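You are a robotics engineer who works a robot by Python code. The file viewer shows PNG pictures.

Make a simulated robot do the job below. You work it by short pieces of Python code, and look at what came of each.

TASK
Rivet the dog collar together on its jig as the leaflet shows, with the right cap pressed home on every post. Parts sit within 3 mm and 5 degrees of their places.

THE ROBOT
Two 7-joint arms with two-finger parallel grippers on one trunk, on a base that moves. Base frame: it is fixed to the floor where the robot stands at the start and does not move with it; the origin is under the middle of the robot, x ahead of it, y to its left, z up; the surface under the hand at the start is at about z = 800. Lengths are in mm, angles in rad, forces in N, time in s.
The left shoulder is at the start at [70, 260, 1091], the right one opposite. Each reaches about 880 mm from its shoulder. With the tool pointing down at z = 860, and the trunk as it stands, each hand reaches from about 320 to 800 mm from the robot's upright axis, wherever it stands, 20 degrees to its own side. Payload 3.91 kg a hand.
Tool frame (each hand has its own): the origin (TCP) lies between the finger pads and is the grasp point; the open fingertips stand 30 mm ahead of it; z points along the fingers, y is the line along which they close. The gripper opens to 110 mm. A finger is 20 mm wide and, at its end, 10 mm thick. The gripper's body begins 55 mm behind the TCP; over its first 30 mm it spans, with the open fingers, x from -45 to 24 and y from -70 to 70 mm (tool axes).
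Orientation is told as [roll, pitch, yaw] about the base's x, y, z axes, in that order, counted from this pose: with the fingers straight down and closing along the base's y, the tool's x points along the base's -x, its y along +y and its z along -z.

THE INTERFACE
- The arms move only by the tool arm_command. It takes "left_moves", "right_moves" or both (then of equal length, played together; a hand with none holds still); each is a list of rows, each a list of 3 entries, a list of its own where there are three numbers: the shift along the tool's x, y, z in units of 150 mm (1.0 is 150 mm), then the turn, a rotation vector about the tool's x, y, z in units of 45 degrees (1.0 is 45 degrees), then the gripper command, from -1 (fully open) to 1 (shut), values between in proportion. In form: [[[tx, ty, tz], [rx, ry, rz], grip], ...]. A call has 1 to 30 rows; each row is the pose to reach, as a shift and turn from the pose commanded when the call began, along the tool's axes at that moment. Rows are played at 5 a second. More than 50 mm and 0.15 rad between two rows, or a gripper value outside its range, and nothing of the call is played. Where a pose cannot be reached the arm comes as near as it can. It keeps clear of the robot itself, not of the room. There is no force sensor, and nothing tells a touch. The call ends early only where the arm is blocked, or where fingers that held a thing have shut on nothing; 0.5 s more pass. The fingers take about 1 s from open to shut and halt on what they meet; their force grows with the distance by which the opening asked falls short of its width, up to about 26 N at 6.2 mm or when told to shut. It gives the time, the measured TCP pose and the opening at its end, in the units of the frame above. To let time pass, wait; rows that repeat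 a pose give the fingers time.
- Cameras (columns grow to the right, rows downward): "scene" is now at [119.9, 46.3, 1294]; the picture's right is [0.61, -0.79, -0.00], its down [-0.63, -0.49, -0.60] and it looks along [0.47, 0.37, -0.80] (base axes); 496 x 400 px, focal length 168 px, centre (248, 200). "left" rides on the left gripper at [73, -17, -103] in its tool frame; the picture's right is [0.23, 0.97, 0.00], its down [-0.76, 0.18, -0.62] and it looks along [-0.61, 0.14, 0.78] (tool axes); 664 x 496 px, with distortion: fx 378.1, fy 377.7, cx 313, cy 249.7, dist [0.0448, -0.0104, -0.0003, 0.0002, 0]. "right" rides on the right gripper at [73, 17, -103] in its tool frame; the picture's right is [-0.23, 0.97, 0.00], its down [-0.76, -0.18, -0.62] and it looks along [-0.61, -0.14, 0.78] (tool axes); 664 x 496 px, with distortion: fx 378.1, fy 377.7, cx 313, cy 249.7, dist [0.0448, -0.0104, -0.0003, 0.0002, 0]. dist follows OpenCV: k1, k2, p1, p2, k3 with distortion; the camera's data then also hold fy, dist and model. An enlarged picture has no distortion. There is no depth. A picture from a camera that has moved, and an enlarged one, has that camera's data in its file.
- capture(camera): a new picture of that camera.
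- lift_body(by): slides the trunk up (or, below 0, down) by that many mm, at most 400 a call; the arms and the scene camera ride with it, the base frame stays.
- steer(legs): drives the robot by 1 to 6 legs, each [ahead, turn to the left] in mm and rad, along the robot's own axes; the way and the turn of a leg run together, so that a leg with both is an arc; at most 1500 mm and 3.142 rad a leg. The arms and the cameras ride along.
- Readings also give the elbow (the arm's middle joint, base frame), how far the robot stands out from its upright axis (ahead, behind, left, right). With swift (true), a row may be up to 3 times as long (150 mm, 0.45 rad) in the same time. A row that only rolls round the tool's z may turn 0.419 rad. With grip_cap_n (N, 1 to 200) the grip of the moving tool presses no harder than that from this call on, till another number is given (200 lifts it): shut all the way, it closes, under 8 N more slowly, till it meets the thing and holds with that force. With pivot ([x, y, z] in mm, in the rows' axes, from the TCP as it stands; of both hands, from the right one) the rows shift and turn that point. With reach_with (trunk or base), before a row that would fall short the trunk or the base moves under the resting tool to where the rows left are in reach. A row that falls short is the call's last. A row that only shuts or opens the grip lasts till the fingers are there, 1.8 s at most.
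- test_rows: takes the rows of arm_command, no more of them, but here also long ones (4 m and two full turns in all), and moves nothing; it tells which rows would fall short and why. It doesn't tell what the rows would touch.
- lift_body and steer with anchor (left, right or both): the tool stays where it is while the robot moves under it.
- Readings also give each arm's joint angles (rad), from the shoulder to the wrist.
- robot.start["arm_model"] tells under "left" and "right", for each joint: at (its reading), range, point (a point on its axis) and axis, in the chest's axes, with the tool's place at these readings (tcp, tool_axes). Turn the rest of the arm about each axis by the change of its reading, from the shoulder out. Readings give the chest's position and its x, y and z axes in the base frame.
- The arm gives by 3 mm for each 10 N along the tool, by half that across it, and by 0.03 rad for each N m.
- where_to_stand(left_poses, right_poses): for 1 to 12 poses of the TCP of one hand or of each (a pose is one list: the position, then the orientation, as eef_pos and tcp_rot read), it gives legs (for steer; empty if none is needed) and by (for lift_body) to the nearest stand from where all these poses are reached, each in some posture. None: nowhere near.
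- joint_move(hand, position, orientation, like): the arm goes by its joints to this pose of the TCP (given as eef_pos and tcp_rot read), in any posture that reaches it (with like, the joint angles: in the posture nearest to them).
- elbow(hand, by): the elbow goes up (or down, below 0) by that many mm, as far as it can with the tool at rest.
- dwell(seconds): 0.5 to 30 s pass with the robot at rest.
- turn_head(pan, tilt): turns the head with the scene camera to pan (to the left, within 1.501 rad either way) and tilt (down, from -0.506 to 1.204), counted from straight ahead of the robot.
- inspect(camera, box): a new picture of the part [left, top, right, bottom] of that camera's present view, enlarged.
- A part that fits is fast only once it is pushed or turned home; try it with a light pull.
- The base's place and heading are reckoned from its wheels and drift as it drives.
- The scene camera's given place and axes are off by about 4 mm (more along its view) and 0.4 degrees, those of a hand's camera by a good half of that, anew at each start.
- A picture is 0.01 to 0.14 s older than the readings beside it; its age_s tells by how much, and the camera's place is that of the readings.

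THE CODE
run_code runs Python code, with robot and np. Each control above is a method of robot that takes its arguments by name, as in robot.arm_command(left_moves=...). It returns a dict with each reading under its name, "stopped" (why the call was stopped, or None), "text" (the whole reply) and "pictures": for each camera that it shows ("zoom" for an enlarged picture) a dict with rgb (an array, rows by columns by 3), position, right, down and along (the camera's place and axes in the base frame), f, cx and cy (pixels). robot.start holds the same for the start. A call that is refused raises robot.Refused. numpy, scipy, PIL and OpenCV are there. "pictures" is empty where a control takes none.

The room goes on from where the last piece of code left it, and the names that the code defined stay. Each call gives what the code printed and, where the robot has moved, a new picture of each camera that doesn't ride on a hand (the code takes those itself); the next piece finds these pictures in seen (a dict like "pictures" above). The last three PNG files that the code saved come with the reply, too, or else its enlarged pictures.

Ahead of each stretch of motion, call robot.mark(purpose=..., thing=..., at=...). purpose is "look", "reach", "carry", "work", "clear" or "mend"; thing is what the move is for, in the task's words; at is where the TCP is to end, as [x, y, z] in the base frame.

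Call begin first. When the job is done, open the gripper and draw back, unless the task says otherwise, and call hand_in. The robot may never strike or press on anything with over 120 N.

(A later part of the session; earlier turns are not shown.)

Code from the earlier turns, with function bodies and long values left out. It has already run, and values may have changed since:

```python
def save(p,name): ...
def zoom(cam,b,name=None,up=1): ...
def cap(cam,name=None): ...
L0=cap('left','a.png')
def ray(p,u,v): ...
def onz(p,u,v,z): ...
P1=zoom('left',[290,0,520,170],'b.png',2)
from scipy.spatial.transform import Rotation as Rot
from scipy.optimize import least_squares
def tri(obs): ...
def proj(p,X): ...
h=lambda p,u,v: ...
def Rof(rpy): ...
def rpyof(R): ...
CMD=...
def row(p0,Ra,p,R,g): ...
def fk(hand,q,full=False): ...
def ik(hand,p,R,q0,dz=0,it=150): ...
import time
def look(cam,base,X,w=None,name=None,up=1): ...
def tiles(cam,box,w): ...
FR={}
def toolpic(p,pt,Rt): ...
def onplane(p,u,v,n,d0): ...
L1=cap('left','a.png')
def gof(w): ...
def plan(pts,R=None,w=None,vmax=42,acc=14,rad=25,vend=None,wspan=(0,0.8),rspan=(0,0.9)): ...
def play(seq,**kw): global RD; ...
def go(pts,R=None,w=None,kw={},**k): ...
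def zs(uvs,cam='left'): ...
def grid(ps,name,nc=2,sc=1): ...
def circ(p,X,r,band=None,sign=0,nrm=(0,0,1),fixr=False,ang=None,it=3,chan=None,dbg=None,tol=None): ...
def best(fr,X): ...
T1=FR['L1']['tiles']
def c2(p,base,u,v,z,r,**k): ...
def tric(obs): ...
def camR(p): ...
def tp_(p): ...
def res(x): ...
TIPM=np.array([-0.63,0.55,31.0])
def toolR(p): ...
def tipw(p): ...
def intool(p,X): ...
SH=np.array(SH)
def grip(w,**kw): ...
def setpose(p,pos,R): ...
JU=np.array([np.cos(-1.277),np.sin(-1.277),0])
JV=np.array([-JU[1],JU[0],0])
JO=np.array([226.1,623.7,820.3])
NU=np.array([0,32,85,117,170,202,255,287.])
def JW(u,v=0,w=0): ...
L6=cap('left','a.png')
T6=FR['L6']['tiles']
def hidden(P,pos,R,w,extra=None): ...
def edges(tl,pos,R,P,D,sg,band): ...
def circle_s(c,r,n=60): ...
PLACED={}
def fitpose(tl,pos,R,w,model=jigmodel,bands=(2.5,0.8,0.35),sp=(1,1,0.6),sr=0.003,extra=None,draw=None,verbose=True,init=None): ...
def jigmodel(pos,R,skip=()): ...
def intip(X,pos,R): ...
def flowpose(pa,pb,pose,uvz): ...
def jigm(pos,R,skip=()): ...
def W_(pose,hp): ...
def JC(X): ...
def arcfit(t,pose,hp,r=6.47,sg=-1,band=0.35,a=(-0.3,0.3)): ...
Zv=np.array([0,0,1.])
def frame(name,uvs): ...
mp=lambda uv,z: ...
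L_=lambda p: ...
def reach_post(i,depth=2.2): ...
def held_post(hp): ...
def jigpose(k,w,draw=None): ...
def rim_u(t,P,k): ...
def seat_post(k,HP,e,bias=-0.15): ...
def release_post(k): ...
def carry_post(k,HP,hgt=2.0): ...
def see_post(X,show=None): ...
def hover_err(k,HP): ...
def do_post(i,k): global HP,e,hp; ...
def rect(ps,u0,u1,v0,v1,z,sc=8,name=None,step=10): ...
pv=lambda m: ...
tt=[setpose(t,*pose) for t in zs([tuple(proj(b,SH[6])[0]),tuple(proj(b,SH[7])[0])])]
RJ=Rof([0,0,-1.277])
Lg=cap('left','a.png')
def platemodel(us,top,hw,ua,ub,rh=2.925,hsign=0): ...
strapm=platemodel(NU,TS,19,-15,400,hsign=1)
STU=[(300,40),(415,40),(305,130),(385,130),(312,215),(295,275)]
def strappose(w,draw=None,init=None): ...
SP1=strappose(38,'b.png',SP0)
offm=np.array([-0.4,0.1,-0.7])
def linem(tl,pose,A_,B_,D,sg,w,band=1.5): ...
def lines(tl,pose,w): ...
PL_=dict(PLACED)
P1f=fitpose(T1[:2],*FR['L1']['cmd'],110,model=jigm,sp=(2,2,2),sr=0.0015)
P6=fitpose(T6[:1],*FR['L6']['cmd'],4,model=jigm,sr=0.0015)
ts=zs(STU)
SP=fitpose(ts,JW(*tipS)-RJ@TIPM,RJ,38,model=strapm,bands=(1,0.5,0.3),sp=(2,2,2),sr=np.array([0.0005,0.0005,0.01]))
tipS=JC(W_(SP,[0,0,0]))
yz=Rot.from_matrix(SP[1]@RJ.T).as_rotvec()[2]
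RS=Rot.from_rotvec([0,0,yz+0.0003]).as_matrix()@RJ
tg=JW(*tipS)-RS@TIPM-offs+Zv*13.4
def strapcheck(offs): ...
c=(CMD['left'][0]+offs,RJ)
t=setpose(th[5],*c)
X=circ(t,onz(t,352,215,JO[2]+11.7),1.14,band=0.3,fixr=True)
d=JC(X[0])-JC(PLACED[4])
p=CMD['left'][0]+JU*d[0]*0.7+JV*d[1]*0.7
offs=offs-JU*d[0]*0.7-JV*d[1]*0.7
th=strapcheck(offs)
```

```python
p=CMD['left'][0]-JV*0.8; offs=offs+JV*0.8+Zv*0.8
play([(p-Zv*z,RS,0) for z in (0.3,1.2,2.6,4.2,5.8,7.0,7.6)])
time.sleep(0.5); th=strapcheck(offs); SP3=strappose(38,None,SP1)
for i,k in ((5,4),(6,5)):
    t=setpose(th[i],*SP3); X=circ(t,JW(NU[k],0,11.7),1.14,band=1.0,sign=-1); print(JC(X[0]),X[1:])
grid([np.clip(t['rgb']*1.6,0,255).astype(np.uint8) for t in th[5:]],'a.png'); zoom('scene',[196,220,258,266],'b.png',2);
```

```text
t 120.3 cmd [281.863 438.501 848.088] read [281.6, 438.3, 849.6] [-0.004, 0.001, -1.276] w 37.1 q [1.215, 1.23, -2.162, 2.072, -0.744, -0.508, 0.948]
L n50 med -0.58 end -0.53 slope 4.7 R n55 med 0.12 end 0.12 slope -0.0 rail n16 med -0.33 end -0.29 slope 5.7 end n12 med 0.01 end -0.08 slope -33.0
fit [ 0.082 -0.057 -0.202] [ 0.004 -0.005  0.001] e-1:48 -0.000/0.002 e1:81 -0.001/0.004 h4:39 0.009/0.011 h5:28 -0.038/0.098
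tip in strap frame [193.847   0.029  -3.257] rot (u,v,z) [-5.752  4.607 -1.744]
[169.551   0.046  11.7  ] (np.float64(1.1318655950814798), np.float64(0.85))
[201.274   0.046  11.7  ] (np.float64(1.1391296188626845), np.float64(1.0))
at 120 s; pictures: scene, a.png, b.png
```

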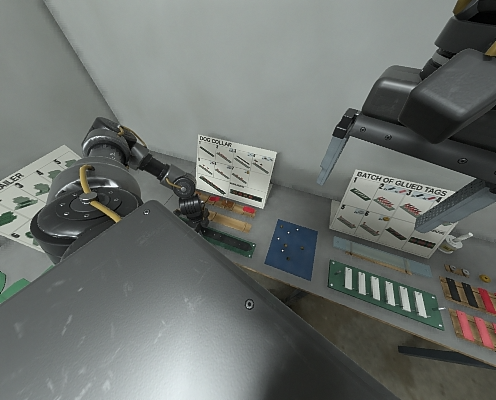

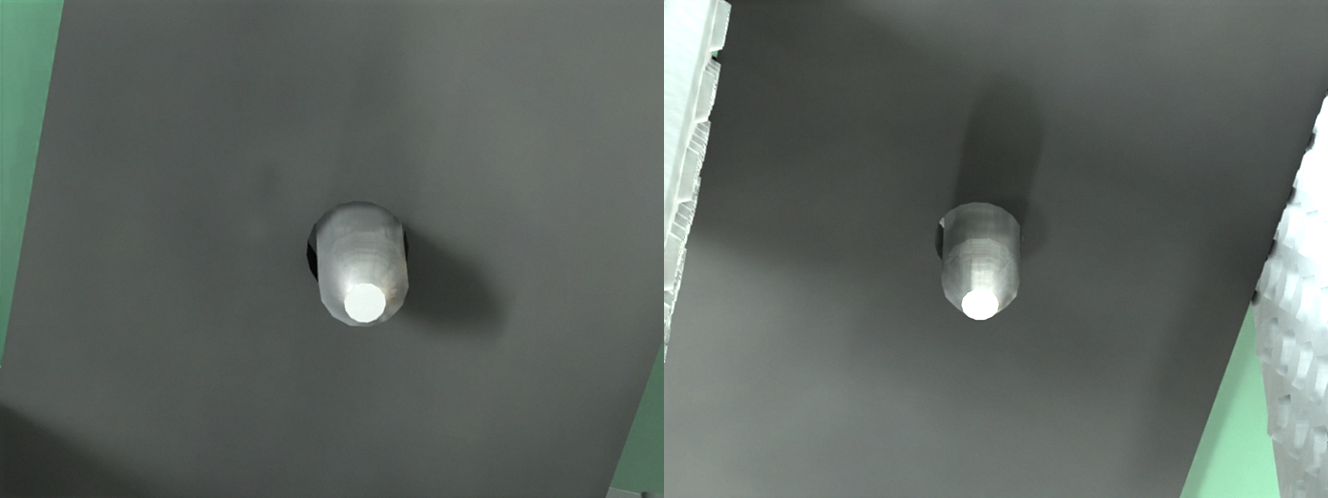

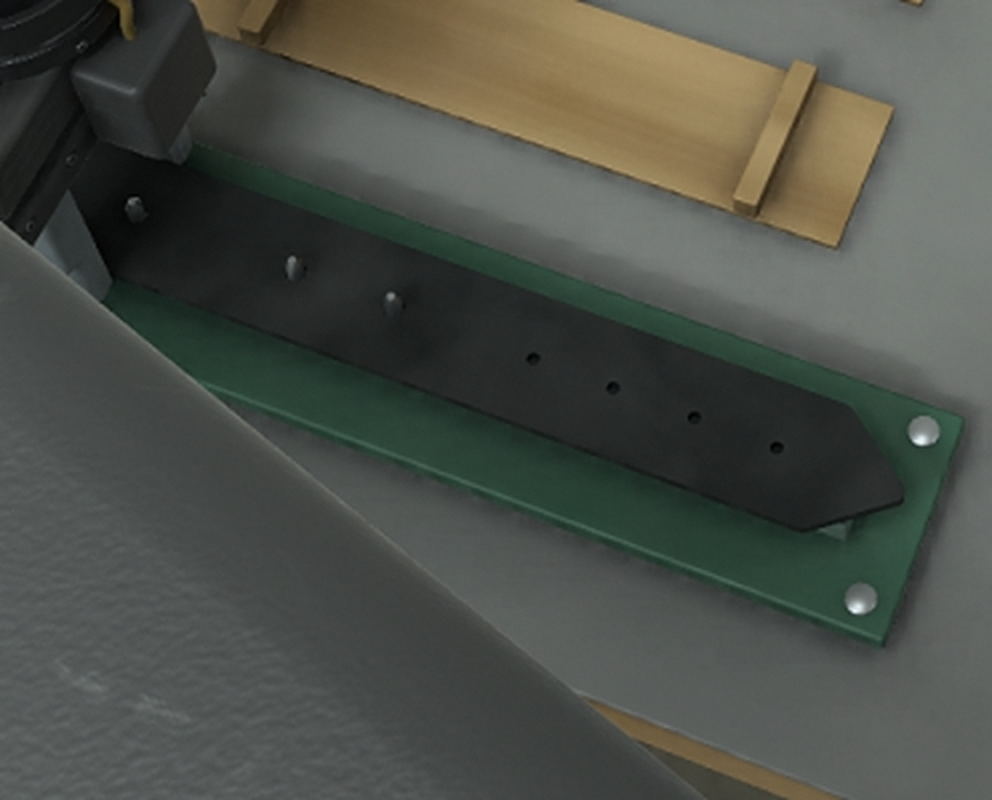

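```python
p=CMD['left'][0]-Zv*0.8
robot.mark(purpose='clear',thing='black strap on the jig',at=L_(p))
play([(p,RS,0),(p,RS,52)])
time.sleep(0.5); th=strapcheck(offs); SP4=strappose(52,None,SP1)
for i,k in ((5,4),(6,5)):
    t=setpose(th[i],*SP4); X=circ(t,JW(NU[k],0,11.7),1.14,band=1.0,sign=-1); print(JC(X[0]),X[1:])
grid([np.clip(t['rgb']*1.6,0,255).astype(np.uint8) for t in th[5:]],'a.png')
# buckle piece from earlier views
b6=setpose(L6,*P6)
for z in (813,815,817): print(z,JC(onz(b6,649,239,z)),JC(onz(b6,607.5,280.5,z)))
def fixL0(p):
    q=dict(p); q['position']=p['position']+(JW(-15,100)-SH[0])*[1,1,0]; return q
print([JC(x+(JW(-15,100)-SH[0])*[1,1,0]) for x in SH[[0,7]]])
print(JC(onz(fixL0(P1),905/2,704/2,814.5)),JC(onz(fixL0(P1),745/2,714/2,814.5)))
rect([fixL0(t) for t in FR['L0']['tiles']],-70,280,140,250,814.5,4,'b.png');
```

```text
t 121.0 cmd [281.863 438.501 847.288] read [282.6, 437.6, 848.2] [-0.004, 0.0, -1.276] w 52.4 q [1.213, 1.227, -2.161, 2.066, -0.742, -0.504, 0.944]
L n50 med 0.69 end 0.79 slope 4.1 R n55 med -0.91 end -0.90 slope 0.1 rail n16 med -0.20 end -0.15 slope 6.3 end n12 med 0.82 end 0.87 slope -3.8
fit [ 1.224  0.123 -1.619] [ 0.003 -0.001  0.001] e-1:83 -0.002/0.004 e1:99 0.001/0.011 h4:37 0.007/0.009 h5:29 -0.027/0.050
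tip in strap frame [194.006   1.174  -4.674] rot (u,v,z) [-9.349  4.541 -1.424]
[169.49   -0.035  11.7  ] (np.float64(1.131815428475121), np.float64(0.875))
[201.205  -0.017  11.7  ] (np.float64(1.1367640145917823), np.float64(1.0))
813 [ 10.731 191.503  -7.3  ] [ 42.978 191.645  -7.3  ]
815 [  9.754 189.054  -5.3  ] [ 41.625 189.195  -5.3  ]
817 [  8.776 186.605  -3.3  ] [ 40.271 186.744  -3.3  ]
[array([-15. , 100. ,  -5.8]), array([272.572, 100.009,  -5.8  ])]
[ 10.349 189.725  -5.8  ] [ 42.372 189.695  -5.8  ]
at 121 s; pictures: scene, a.png, b.png
```

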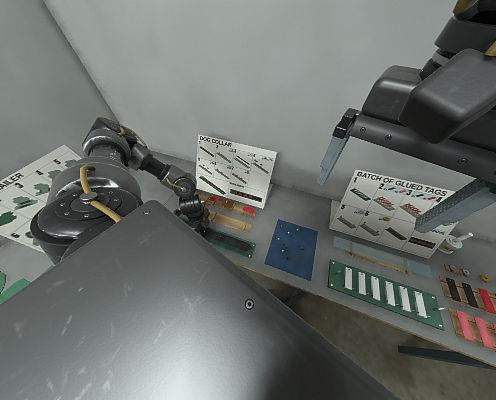

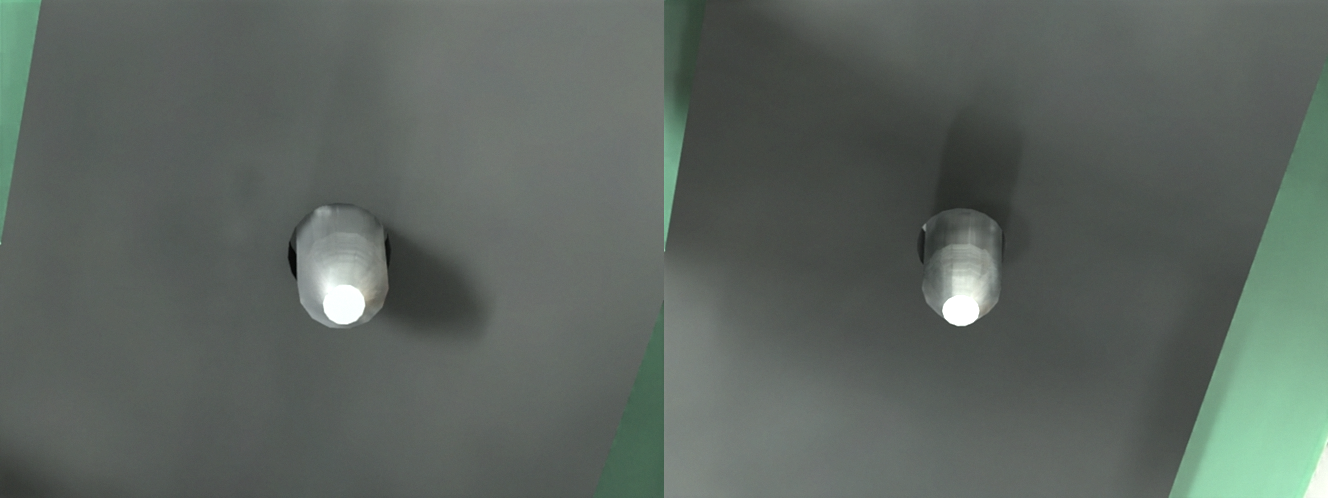

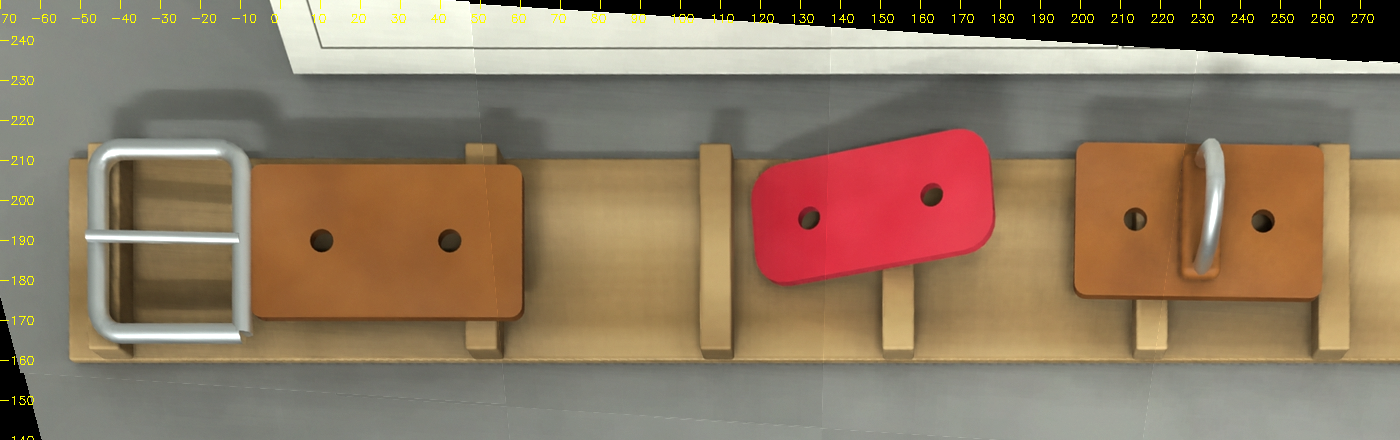

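```python
t=tt[0]
a=JC(onz(t,185,0,814.6)); print('strap side',a,[ (z,JC(onz(t,137,0,814.6-z))[1].round(2)) for z in (3,3.5,4)])
tgt=JW(22,189.7,807.3-820.3)-RJ@TIPM-np.array([-0.4,0,-0.3]); p=CMD['left'][0]
robot.mark(purpose='reach',thing='buckle piece on its rack',at=L_(tgt))
go([p+Zv*48,np.r_[tgt[:2],p[2]+40],tgt],R=RJ,w=52,rad=25,vmax=35,acc=10)
time.sleep(0.5); Lb=cap('left','a.png')
```

```text
strap side [228.548  80.564  -5.7  ] [(3, np.float64(79.93)), (3.5, np.float64(80.27)), (4, np.float64(80.61))]
t 124.7 cmd [413.734 658.021 838.6  ] read [412.8, 656.8, 838.4] [-0.004, 0.0, -1.276] w 52.4 q [1.22, 1.133, -2.066, 1.093, -0.761, 0.204, 0.379]
at 125 s; pictures: scene, a.png
```

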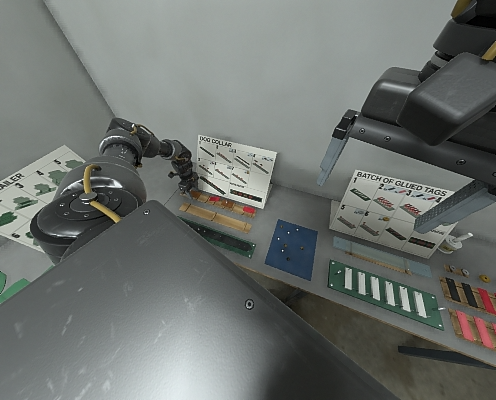

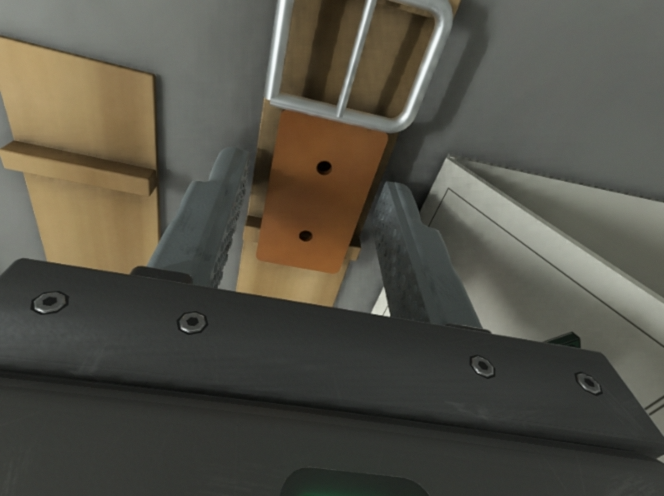

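```python
TS=4.0; TP=8.0
strapm=platemodel(NU,TS,19,-15,400,hsign=1)
buckm=platemodel([0,32],TP,19,-12,45,hsign=0)
BU=[(310,150),(375,160),(308,232)]
def piecepose(model,uvs,init,w,draw=None,sr=0.02,bands=(2,0.7,0.3),t=None):
    t=t or zs(uvs)
    P=fitpose(t,*init,w,model=model,bands=bands,sp=(3,3,3),sr=sr,draw=draw)
    print('tip in piece frame',JC(W_(P,[0,0,0])),'rot (u,v,z)',Rot.from_matrix(P[1]@RJ.T).as_rotvec()@np.c_[JU,JV,Zv]*1000)
    return P,t
BP,t=piecepose(buckm,BU,(JW(12.5,-0.7,TP-7.3)-RJ@TIPM,RJ),52,'a.png')
dbg=[]; tp=setpose(t[2],*BP)
for th_ in (3,3.5,4):
    X=circ(tp,JW(32,0,TP-th_),2.92,sign=1,band=0.6,fixr=True,ang=(-1.277-0.7,-1.277+1.0),dbg=dbg); print(th_,JC(X[0]),X[2])
```

```text
fit [-0.262 -0.24   0.907] [-0.006  0.009 -0.003] e-1:57 0.011/0.013 e1:52 0.002/0.012 h0:60 -0.005/0.011 h1:60 -0.005/0.007
tip in piece frame [12.654 -1.02   1.607] rot (u,v,z) [-9.886 -3.189 -2.651]
3 [32.23  -0.259  5.   ] 0.5111111111111111
3.5 [32.589 -0.178  4.5  ] 0.5555555555555556
4 [32.846  0.003  4.   ] 0.35555555555555557
at 125 s; pictures: a.png
```

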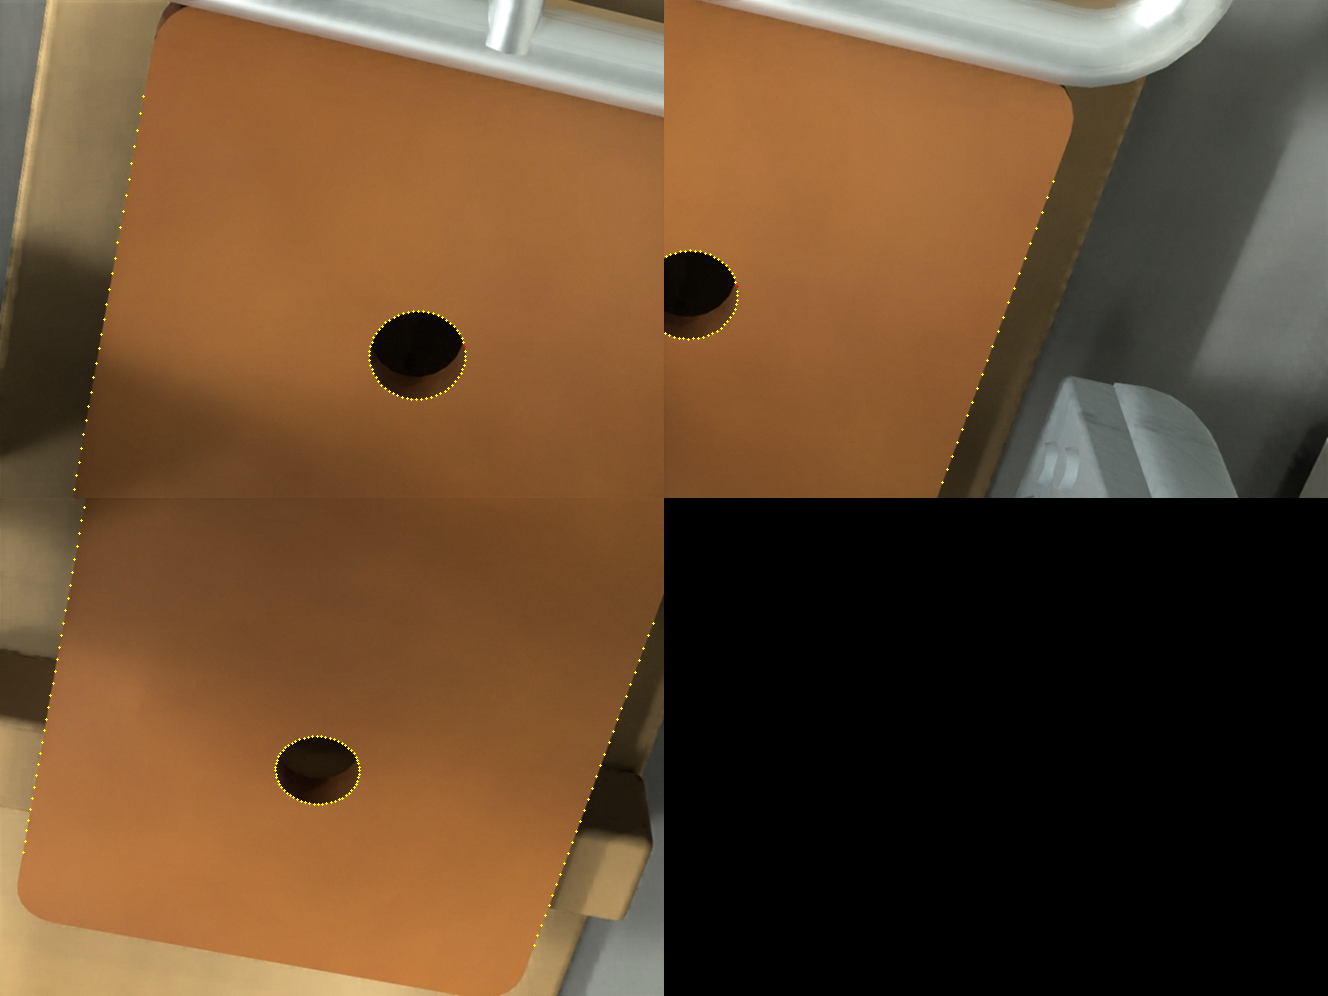

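```python
TP=7.0
buckm=platemodel([0,32],TP,19,-12,45,hsign=0)
p=CMD['left'][0]+Zv*2.8+JV*0.9
robot.mark(purpose='reach',thing='buckle piece on its rack',at=L_(p))
play([(p,RJ,49),(p,RJ,45),(p,RJ,0)])
time.sleep(0.5)
BP,t=piecepose(buckm,BU,(JW(12.6,0,TP-3.6)-RJ@TIPM,RJ),38)
tipB=JC(W_(BP,[0,0,0])); assert 2<tipB[2]<4.6
offb=np.array([-0.7,-0.2,-0.8])
home=JW(*tipB)-RJ@TIPM-offb
robot.mark(purpose='carry',thing='buckle piece onto posts 1 and 2',at=L_(home))
go([np.r_[p[:2],home[2]+35],home+Zv*38,home+Zv*14],rad=22,vmax=30,acc=7)
time.sleep(0.5); Lb=cap('left','a.png')
BP,t=piecepose(buckm,BU,BP,38,'b.png')
```

```text
t 126.2 cmd [414.595 658.282 841.4  ] read [413.9, 657.3, 842.4] [-0.004, 0.001, -1.276] w 37.3 q [1.229, 1.14, -2.063, 1.101, -0.771, 0.199, 0.377]
fit [-0.095  0.421  0.821] [-0.005  0.01  -0.002] e-1:15 0.004/0.004 e1:36 0.005/0.007 h0:60 -0.012/0.013 h1:60 -0.000/0.012
tip in piece frame [12.169  0.031  4.221] rot (u,v,z) [-11.085  -2.098  -2.242]
t 129.1 cmd [229.645 612.705 870.321] read [229.3, 613.1, 873.3] [-0.004, 0.001, -1.276] w 37.3 q [1.26, 1.606, -2.157, 1.794, -0.681, -0.166, 0.4]
fit [0.008 0.003 0.02 ] [-0.     0.001  0.   ] e-1:15 0.003/0.003 e1:36 0.003/0.008 h0:60 -0.013/0.013 h1:60 -0.006/0.013
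tip in piece frame [12.169  0.04   4.241] rot (u,v,z) [-12.625  -2.119  -2.239]
at 129 s; pictures: scene, a.png, b.png
```

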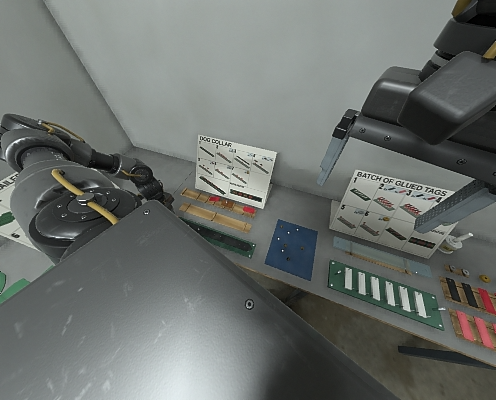

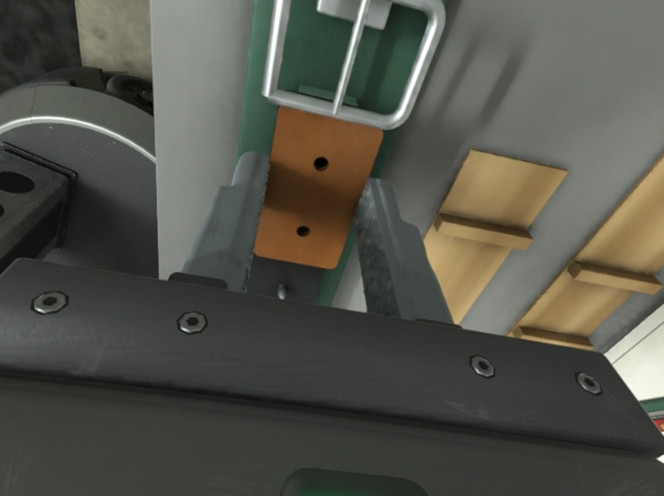

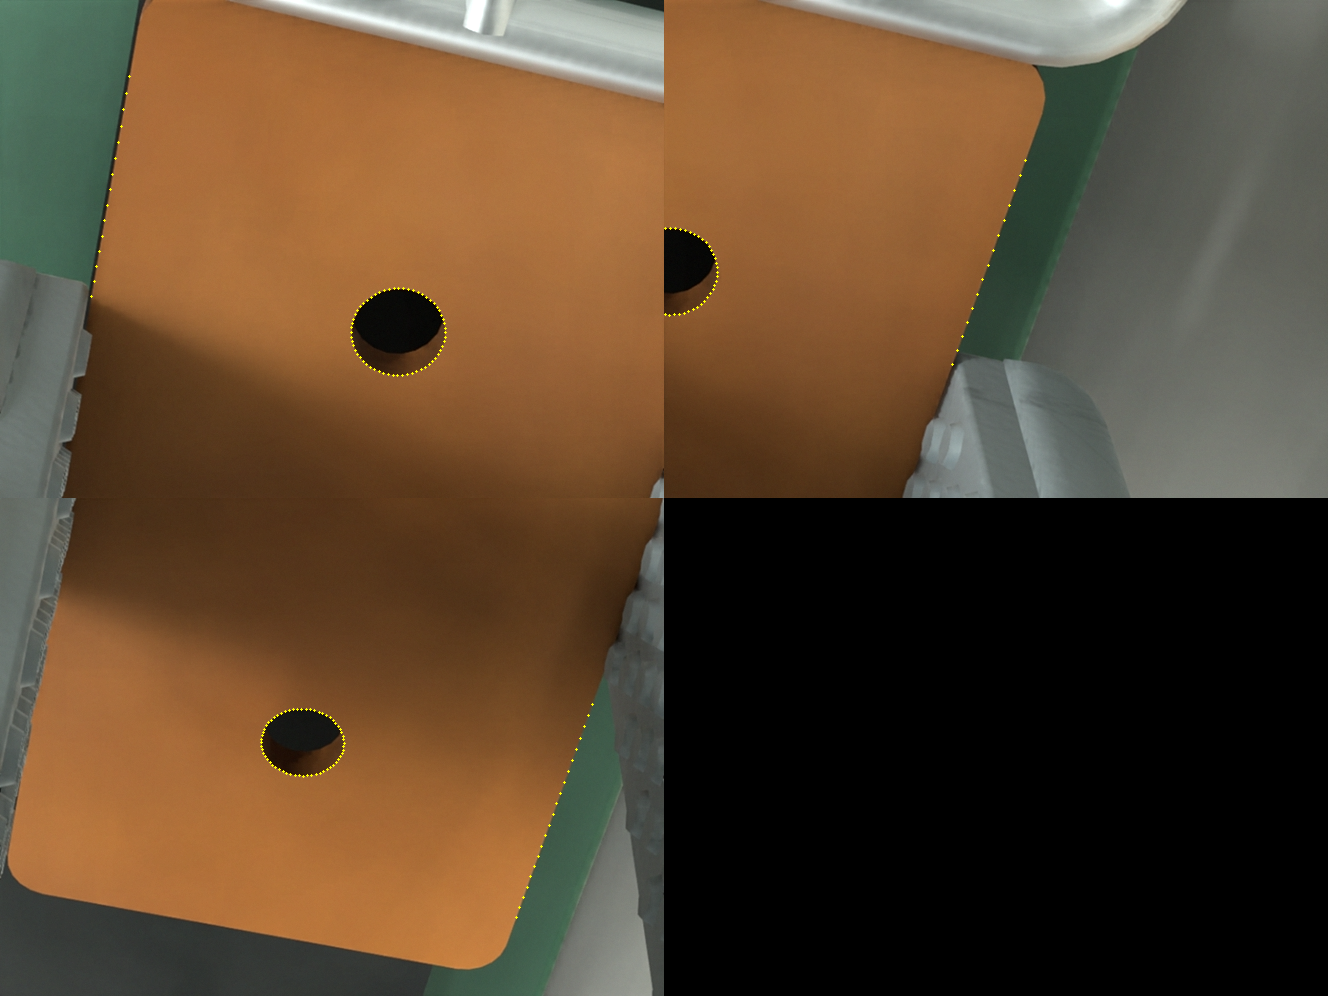

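```python
tj=zs([(335,85),(352,30),(295,275)])
grid([np.clip(t['rgb']*1.5,0,255).astype(np.uint8) for t in tj],'a.png')
t=setpose(T6[0],*P6)
for w_ in (-13.5,-14,-14.5): print(w_,JC(onz(t,407/2,21/2,JO[2]+w_)),JC(onz(t,1012/2,163/2,JO[2]+w_)))
```

```text
-13.5 [-16.111 -11.975 -13.5  ] [-16.139  12.034 -13.5  ]
-14 [-15.951 -11.957 -14.   ] [-15.979  12.12  -14.   ]
-14.5 [-15.791 -11.938 -14.5  ] [-15.819  12.206 -14.5  ]
at 129 s; pictures: a.png
```

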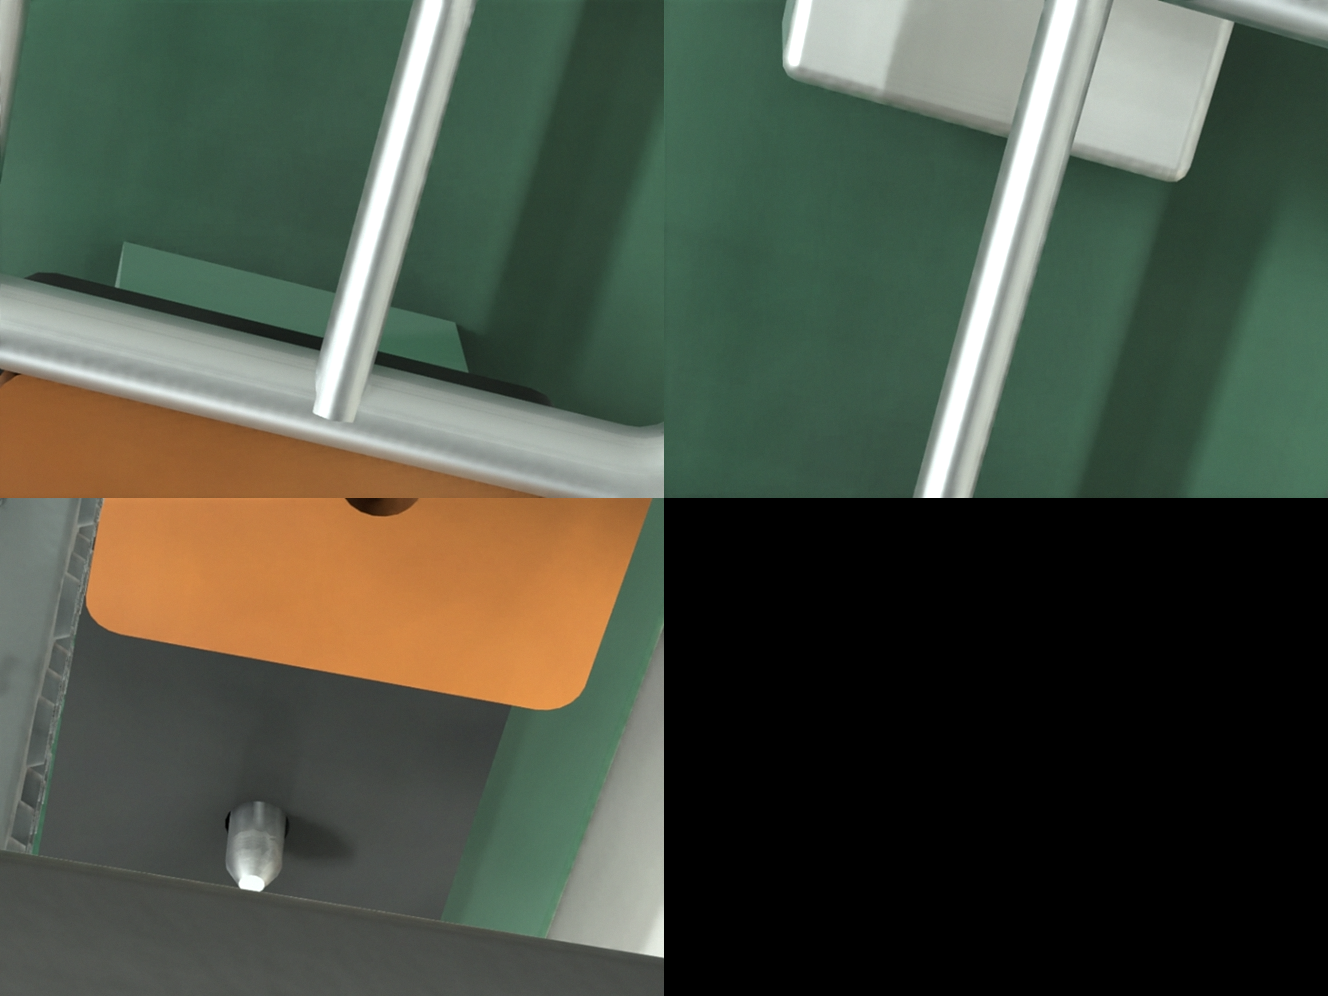

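```python
def pnp(obs,off0):
    c=CMD['left']
    f=lambda x:np.r_[np.concatenate([proj(setpose(t,c[0]+x,c[1]),X)[0]-[u,v] for t,u,v,X in obs])/2,(x-off0)/2]
    s=least_squares(f,off0); print('off',s.x,'res',s.fun[:-3]*2); return s.x
o=pnp([(tj[0],124,241,JW(-16,-11.97,-13.8)),(tj[0],456,322,JW(-16,12.08,-13.8)),(tj[2],257.5,824-498,JW(85.2,0,4)),(tj[2],252,884-498,JW(85.1,-0.3,11.6))],offb)
print('strap edge',JC(onz(setpose(tj[2],CMD['left'][0]+o,RJ),512,706-498,JO[2]+4)),JC(onz(setpose(tj[2],CMD['left'][0]+o,RJ),442,918-498,JO[2]+4)))
assert np.linalg.norm(o-offb)<3
home=JW(*tipB)-RJ@TIPM-o+JU*0.1-JV*0.2
go([home+Zv*8.7],vmax=3,acc=1.5)
time.sleep(0.5); t=zs([(321,163),(304,231)])
grid([np.clip(x['rgb']*1.5,0,255).astype(np.uint8) for x in t],'a.png')
```

```text
off [-0.359 -0.243  0.632] res [ 0.258 -0.141  0.425  0.204  1.075  0.552 -1.881 -0.517]
strap edge [65.991 18.96   4.   ] [93.364 19.095  4.   ]
t 130.5 cmd [229.142 612.594 863.589] read [228.6, 613.1, 864.6] [-0.002, 0.001, -1.276] w 37.3 q [1.239, 1.588, -2.171, 1.78, -0.644, -0.164, 0.403]
at 130 s; pictures: scene, a.png
```

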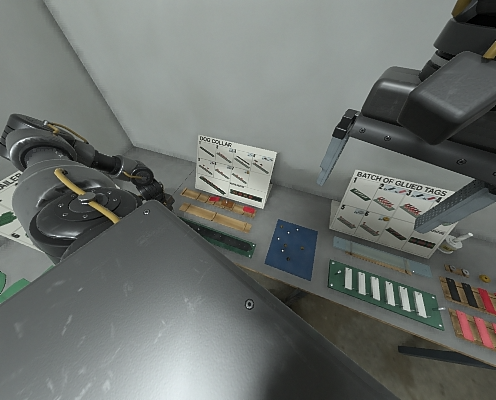

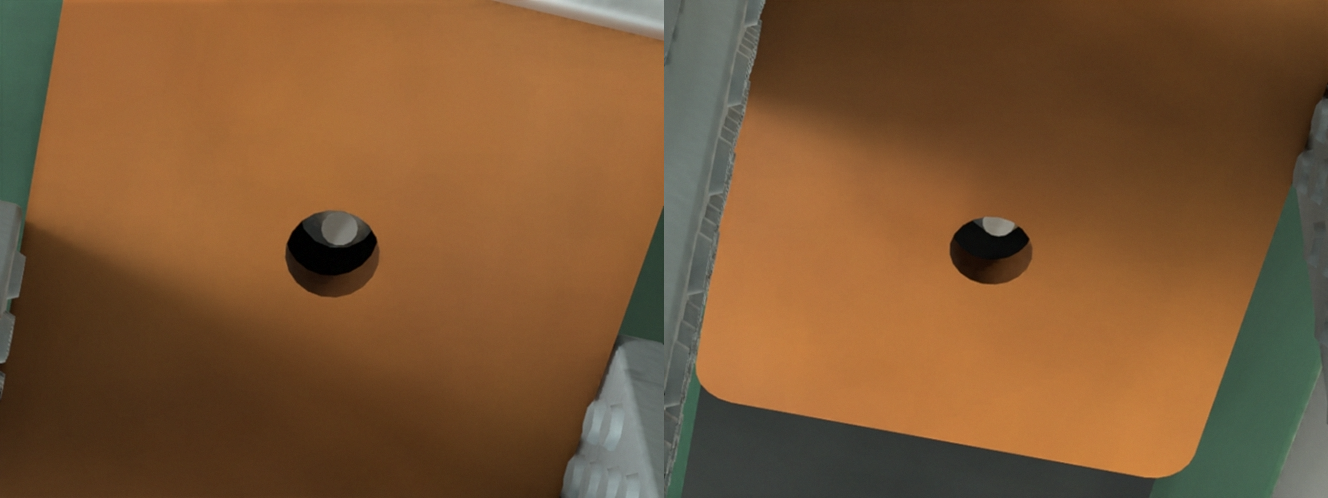

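```python
def tips_in(t,P,us,wz,uvs=None,band=0.4):
    out=[]
    for i,u in enumerate(us):
        tp=setpose(t[i],*P); X0=JW(u,0,wz) if uvs is None else onz(tp,*uvs[i],JO[2]+wz)
        X=circ(tp,X0,1.14,sign=-1,band=band,fixr=True); out.append(JC(X[0])-[u,0,wz]); print('tip',out[-1],round(X[2],2))
    return np.mean(out,0)
d=tips_in(t,BP,[0,32],2.9,[(339,229),(998-664,223)]); assert np.hypot(*d[:2])<1
p=CMD['left'][0]+(JU*d[0]+JV*d[1])*0.7
play([(p-Zv*z,RJ,0) for z in (0.7,2,3.5,5.2,7,8.3)])
time.sleep(0.5); t=zs([(321,163),(304,231)]); d=tips_in(t,BP,[0,32],11.2,band=1.0); SHOW=list(t)
grid(SHOW,'a.png'); assert np.hypot(*d[:2])<1.1
robot.mark(purpose='clear',thing='buckle piece on posts 1 and 2',at=L_(CMD['left'][0]))
grip(52); time.sleep(0.5); t=zs([(321,163),(304,231)]); SHOW+=t; grid(SHOW,'a.png')
BP2,_=piecepose(buckm,BU,BP,52); tips_in(t,BP2,[0,32],11.6,band=1.0); cap('left','b.png');
```

```text
tip [ 0.089  0.511 -0.   ] 0.78
tip [ 0.39   0.507 -0.   ] 0.61
t 132.8 cmd [229.532 612.537 855.289] read [229.6, 613.8, 856.5] [-0.004, 0.001, -1.276] w 37.3 q [1.22, 1.566, -2.183, 1.758, -0.613, -0.157, 0.405]
tip [ 0.495 -0.336  0.   ] 0.7
tip [ 0.738 -0.35   0.   ] 0.96
t 133.4 cmd [229.532 612.537 855.289] read [229.2, 612.1, 854.5] [-0.006, 0.001, -1.276] w 52.4 q [1.216, 1.562, -2.183, 1.758, -0.611, -0.157, 0.407]
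fit [-0.001  0.024 -1.315] [0.003 0.004 0.001] e-1:56 -0.000/0.008 e1:57 0.001/0.002 h0:54 0.005/0.022 h1:49 0.020/0.037
tip in piece frame [12.146  0.046  2.925] rot (u,v,z) [-15.357   2.322  -1.246]
tip [ 0.074 -0.394  0.   ] 0.77
tip [ 0.104 -0.394  0.   ] 1.0
at 133 s; pictures: scene, a.png, b.png
```

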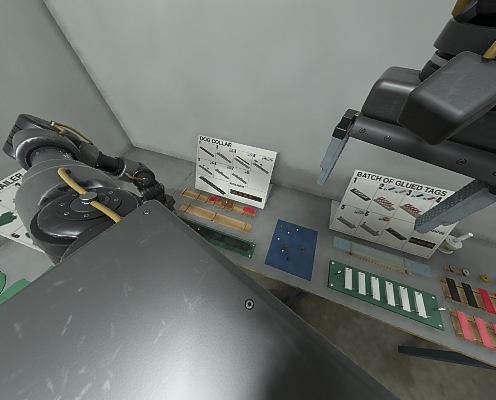

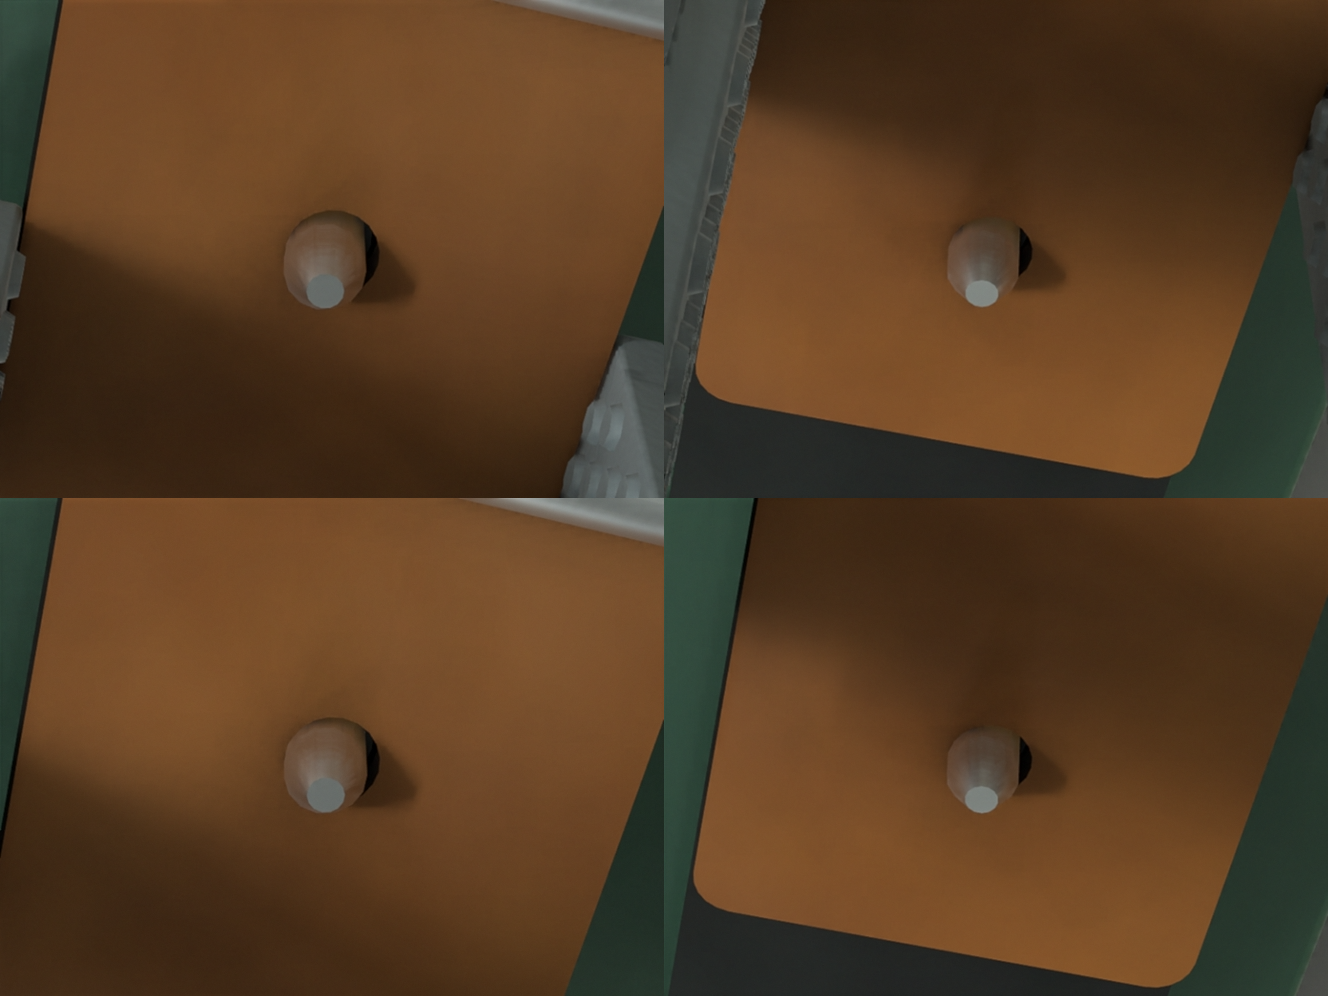

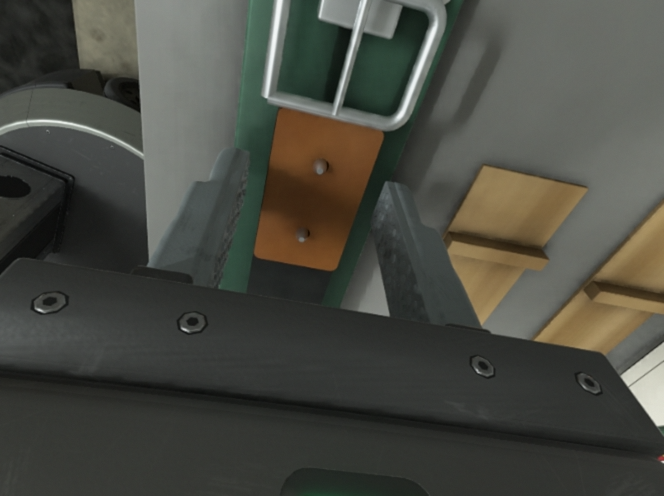

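```python
F0=dict(tiles=[fixL0(t) for t in FR['L0']['tiles']]); F1=dict(tiles=[setpose(t,*P1f) for t in T1])
Pg=(JW(193.58-15,100-0.03,(814.7-820.3)-6.03)-RJ@TIPM,RJ); Fg=dict(tiles=[setpose(t,*Pg) for t in FR['Lg']['tiles']])
L1p=setpose(L1,*P1f); Lgp=setpose(Lg,*Pg); L0p=fixL0(L0)
def hole(F,b,uv,z,**k):
    X=onz(b,*uv,z); t=best(F,X); c=circ(t,X,2.92,sign=1,band=1.5,**k); return (t,c[0])
HO={}
for n,z,os_ in (('d1',814,[(F0,L0p,(274,137.5)),(F1,L1p,(485,86.5)),(Fg,Lgp,(492,295))]),('d2',814,[(F0,L0p,(247.5,138.5)),(F1,L1p,(465.5,125))]),
   ('r1',808,[(F0,L0p,(341.5,133.5)),(Fg,Lgp,(613.5,127))]),('r2',817,[(F0,L0p,(316.5,139.5)),(F1,L1p,(531,13)),(Fg,Lgp,(575,213.5))]),
   ('q1',814,[(F0,L0p,(173,144)),(F1,L1p,(423.5,214))])):
    ob=[hole(F,b,uv,z) for F,b,uv in os_]; X,e_=tric(ob); HO[n]=X; print(n,JC(X),round(e_,2),[JC(o[1])[:2] for o in ob])
ob=hole(F1,L1p,(413.5,236),HO['q1'][2]); HO['q2']=ob[1]; print(JC(ob[1]))
```

```text
d1 [213.559 195.887  -6.629] 0.34 [array([213.763, 195.536]), array([213.256, 195.971]), array([213.271, 195.572])]
d2 [245.484 195.227  -6.135] 0.31 [array([245.739, 195.084]), array([245.301, 195.515])]
r1 [131.391 198.405 -12.035] 0.56 [array([131.874, 198.206]), array([130.982, 198.994])]
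r2 [162.655 200.407  -3.376] 0.73 [array([162.74 , 200.387]), array([162.127, 200.927]), array([162.964, 199.666])]
q1 [336.531 198.279  -6.959] 0.29 [array([336.367, 197.744]), array([336.041, 198.228])]
[366.738 198.449  -6.959]
at 133 s; pictures: none, as the robot has not moved
```

```python
RD_=Rot.from_rotvec([0,0,-0.014]).as_matrix()@RJ
tgt=JW(234,195.3,-6.2-3.6)-RD_@TIPM-np.array([-0.6,-0.3,0.2]); p=CMD['left'][0]
robot.mark(purpose='reach',thing='ring piece on its rack',at=L_(tgt))
go([p+Zv*45,np.r_[tgt[:2],p[2]+45],tgt],R=RD_,w=50,rad=25,vmax=38,acc=10)
time.sleep(0.5); Ld=cap('left','a.png')
```

```text
t 136.7 cmd [480.693 457.037 841.3  ] read [479.3, 457.6, 841.8] [-0.005, 0.004, -1.295] w 49.1 q [1.248, 0.92, -1.925, 1.433, -0.937, -0.117, 0.789]
at 137 s; pictures: scene, a.png
```

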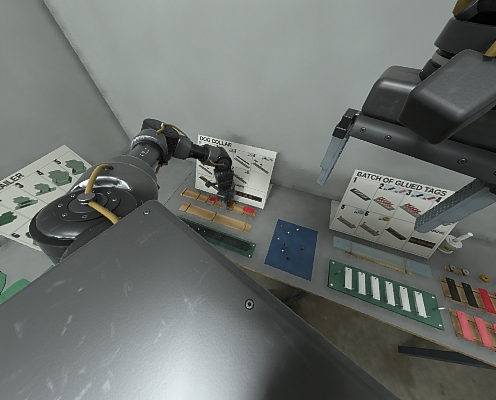

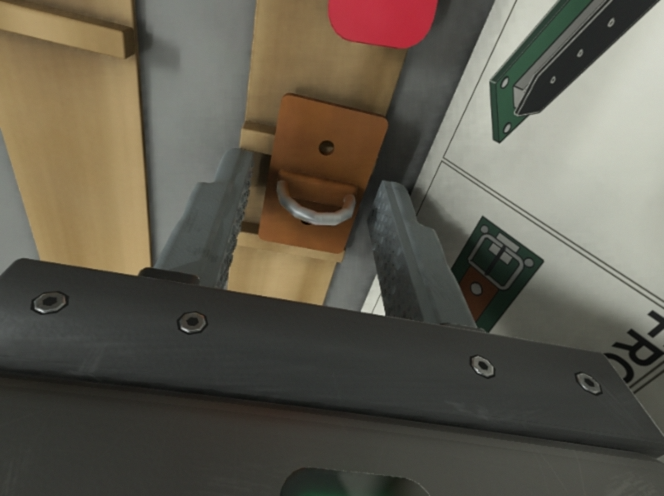

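```python
_rm=platemodel([170,202],TP,19,159,213,hsign=0)
def ringm(pos,R):
    P,D,s,l=_rm(pos,R); k=~((l=='h1')&(D@JU<0.5)); return P[k],D[k],s[k],l[k]
DUV=[(315,130),(375,145),(308,220)]
DP,t=piecepose(ringm,DUV,(JW(190,-0.5,TP-3.6)-RJ@TIPM,RJ),49,'a.png')
```

```text
fit [-0.133  1.016  0.293] [-0.001  0.005 -0.003] e-1:50 -0.004/0.009 e1:48 0.000/0.018 h0:60 -0.002/0.009 h1:20 -0.013/0.013
tip in piece frame [188.989  -0.333   3.693] rot (u,v,z) [-5.626  0.149 -3.443]
at 137 s; pictures: a.png
```

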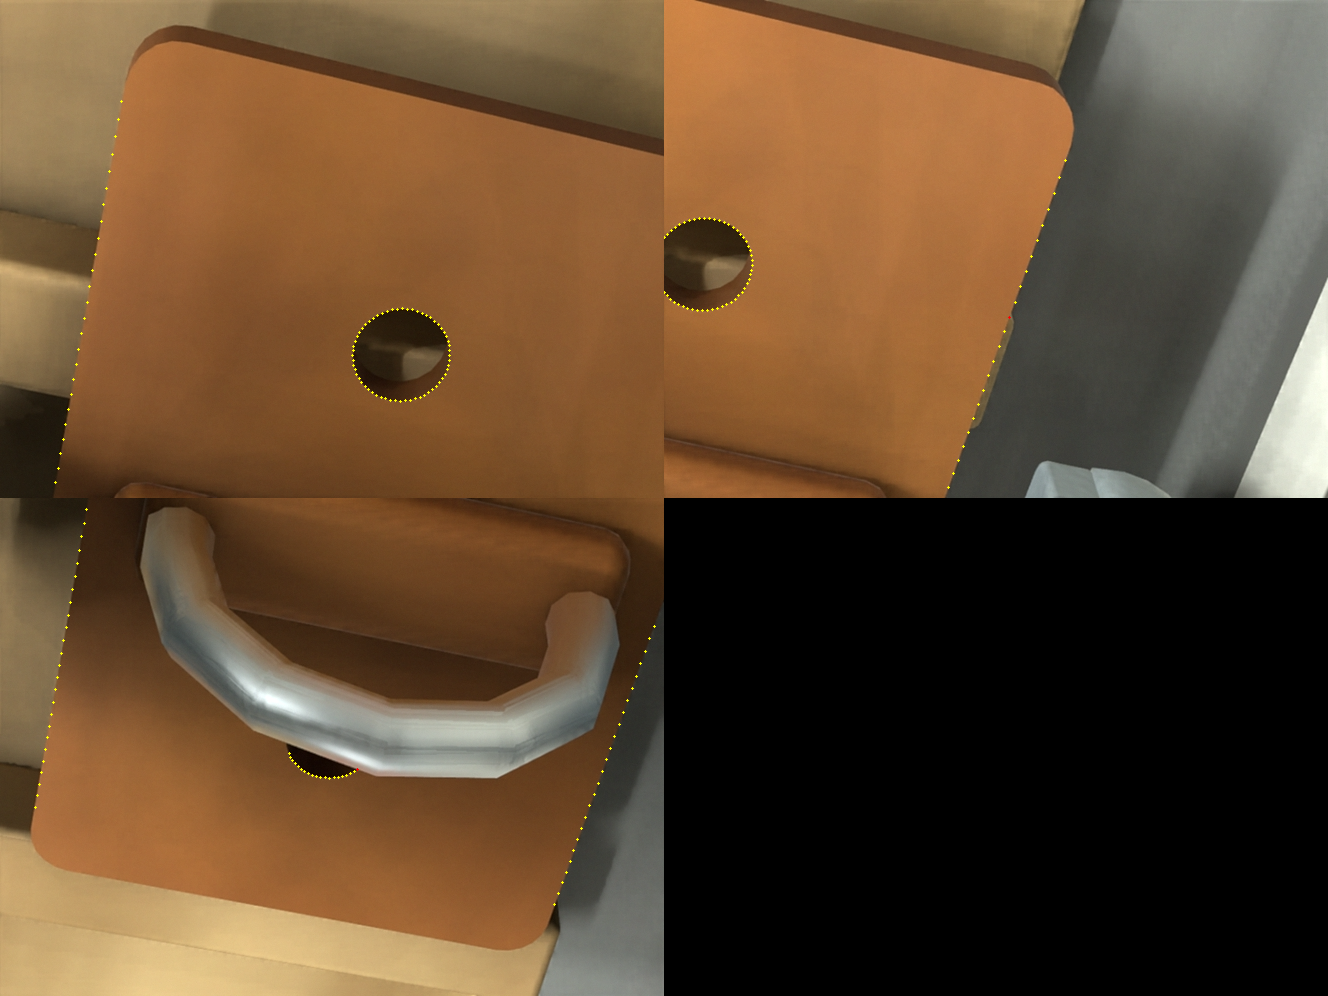

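```python
grip(0); time.sleep(0.5); DP,t=piecepose(ringm,DUV,DP,38)
tipD=JC(W_(DP,[0,0,0])); assert 2.5<tipD[2]<4.8
offd=np.array([-0.4,0.0,0.2]); home=JW(*tipD)-RJ@TIPM-offd; p=CMD['left'][0]
robot.mark(purpose='carry',thing='ring piece onto posts 5 and 6',at=L_(home))
play(plan([np.r_[p[:2],home[2]+32],home+Zv*35,home+Zv*11],R=RJ,rad=22,vmax=30,acc=7,rspan=(0.1,0.7))+[(home+Zv*9,RJ,0)])
time.sleep(0.5); DP,t3=piecepose(ringm,DUV,DP,38)
t=zs([(326,148),(300,272)]); grid([np.clip(x['rgb']*1.5,0,255).astype(np.uint8) for x in t],'a.png'); cap('left','b.png');
```

```text
t 137.7 cmd [480.693 457.037 841.3  ] read [480.8, 458.2, 841.2] [-0.007, 0.001, -1.295] w 36.9 q [1.248, 0.918, -1.923, 1.428, -0.941, -0.108, 0.785]
fit [ 0.235 -0.243  0.773] [-0.039 -0.001 -0.007] e-1:21 0.007/0.060 e1:32 0.001/0.005 h0:60 0.019/0.019 h1:12 -0.322/0.322
tip in piece frame [189.29   -0.178   4.466] rot (u,v,z) [-15.563 -37.306 -10.694]
t 140.9 cmd [280.437 442.913 864.566] read [281.1, 443.4, 864.4] [0.0, 0.0, -1.28] w 36.9 q [1.11, 1.288, -1.969, 2.103, -0.848, -0.511, 0.942]
fit [-0.042 -0.026  0.224] [-0.011 -0.002 -0.002] e-1:20 0.011/0.071 e1:32 -0.001/0.004 h0:59 0.026/0.029 h1:13 -0.047/0.145
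tip in piece frame [189.303  -0.226   4.69 ] rot (u,v,z) [-16.888 -48.161 -13.124]
at 141 s; pictures: scene, a.png, b.png
```

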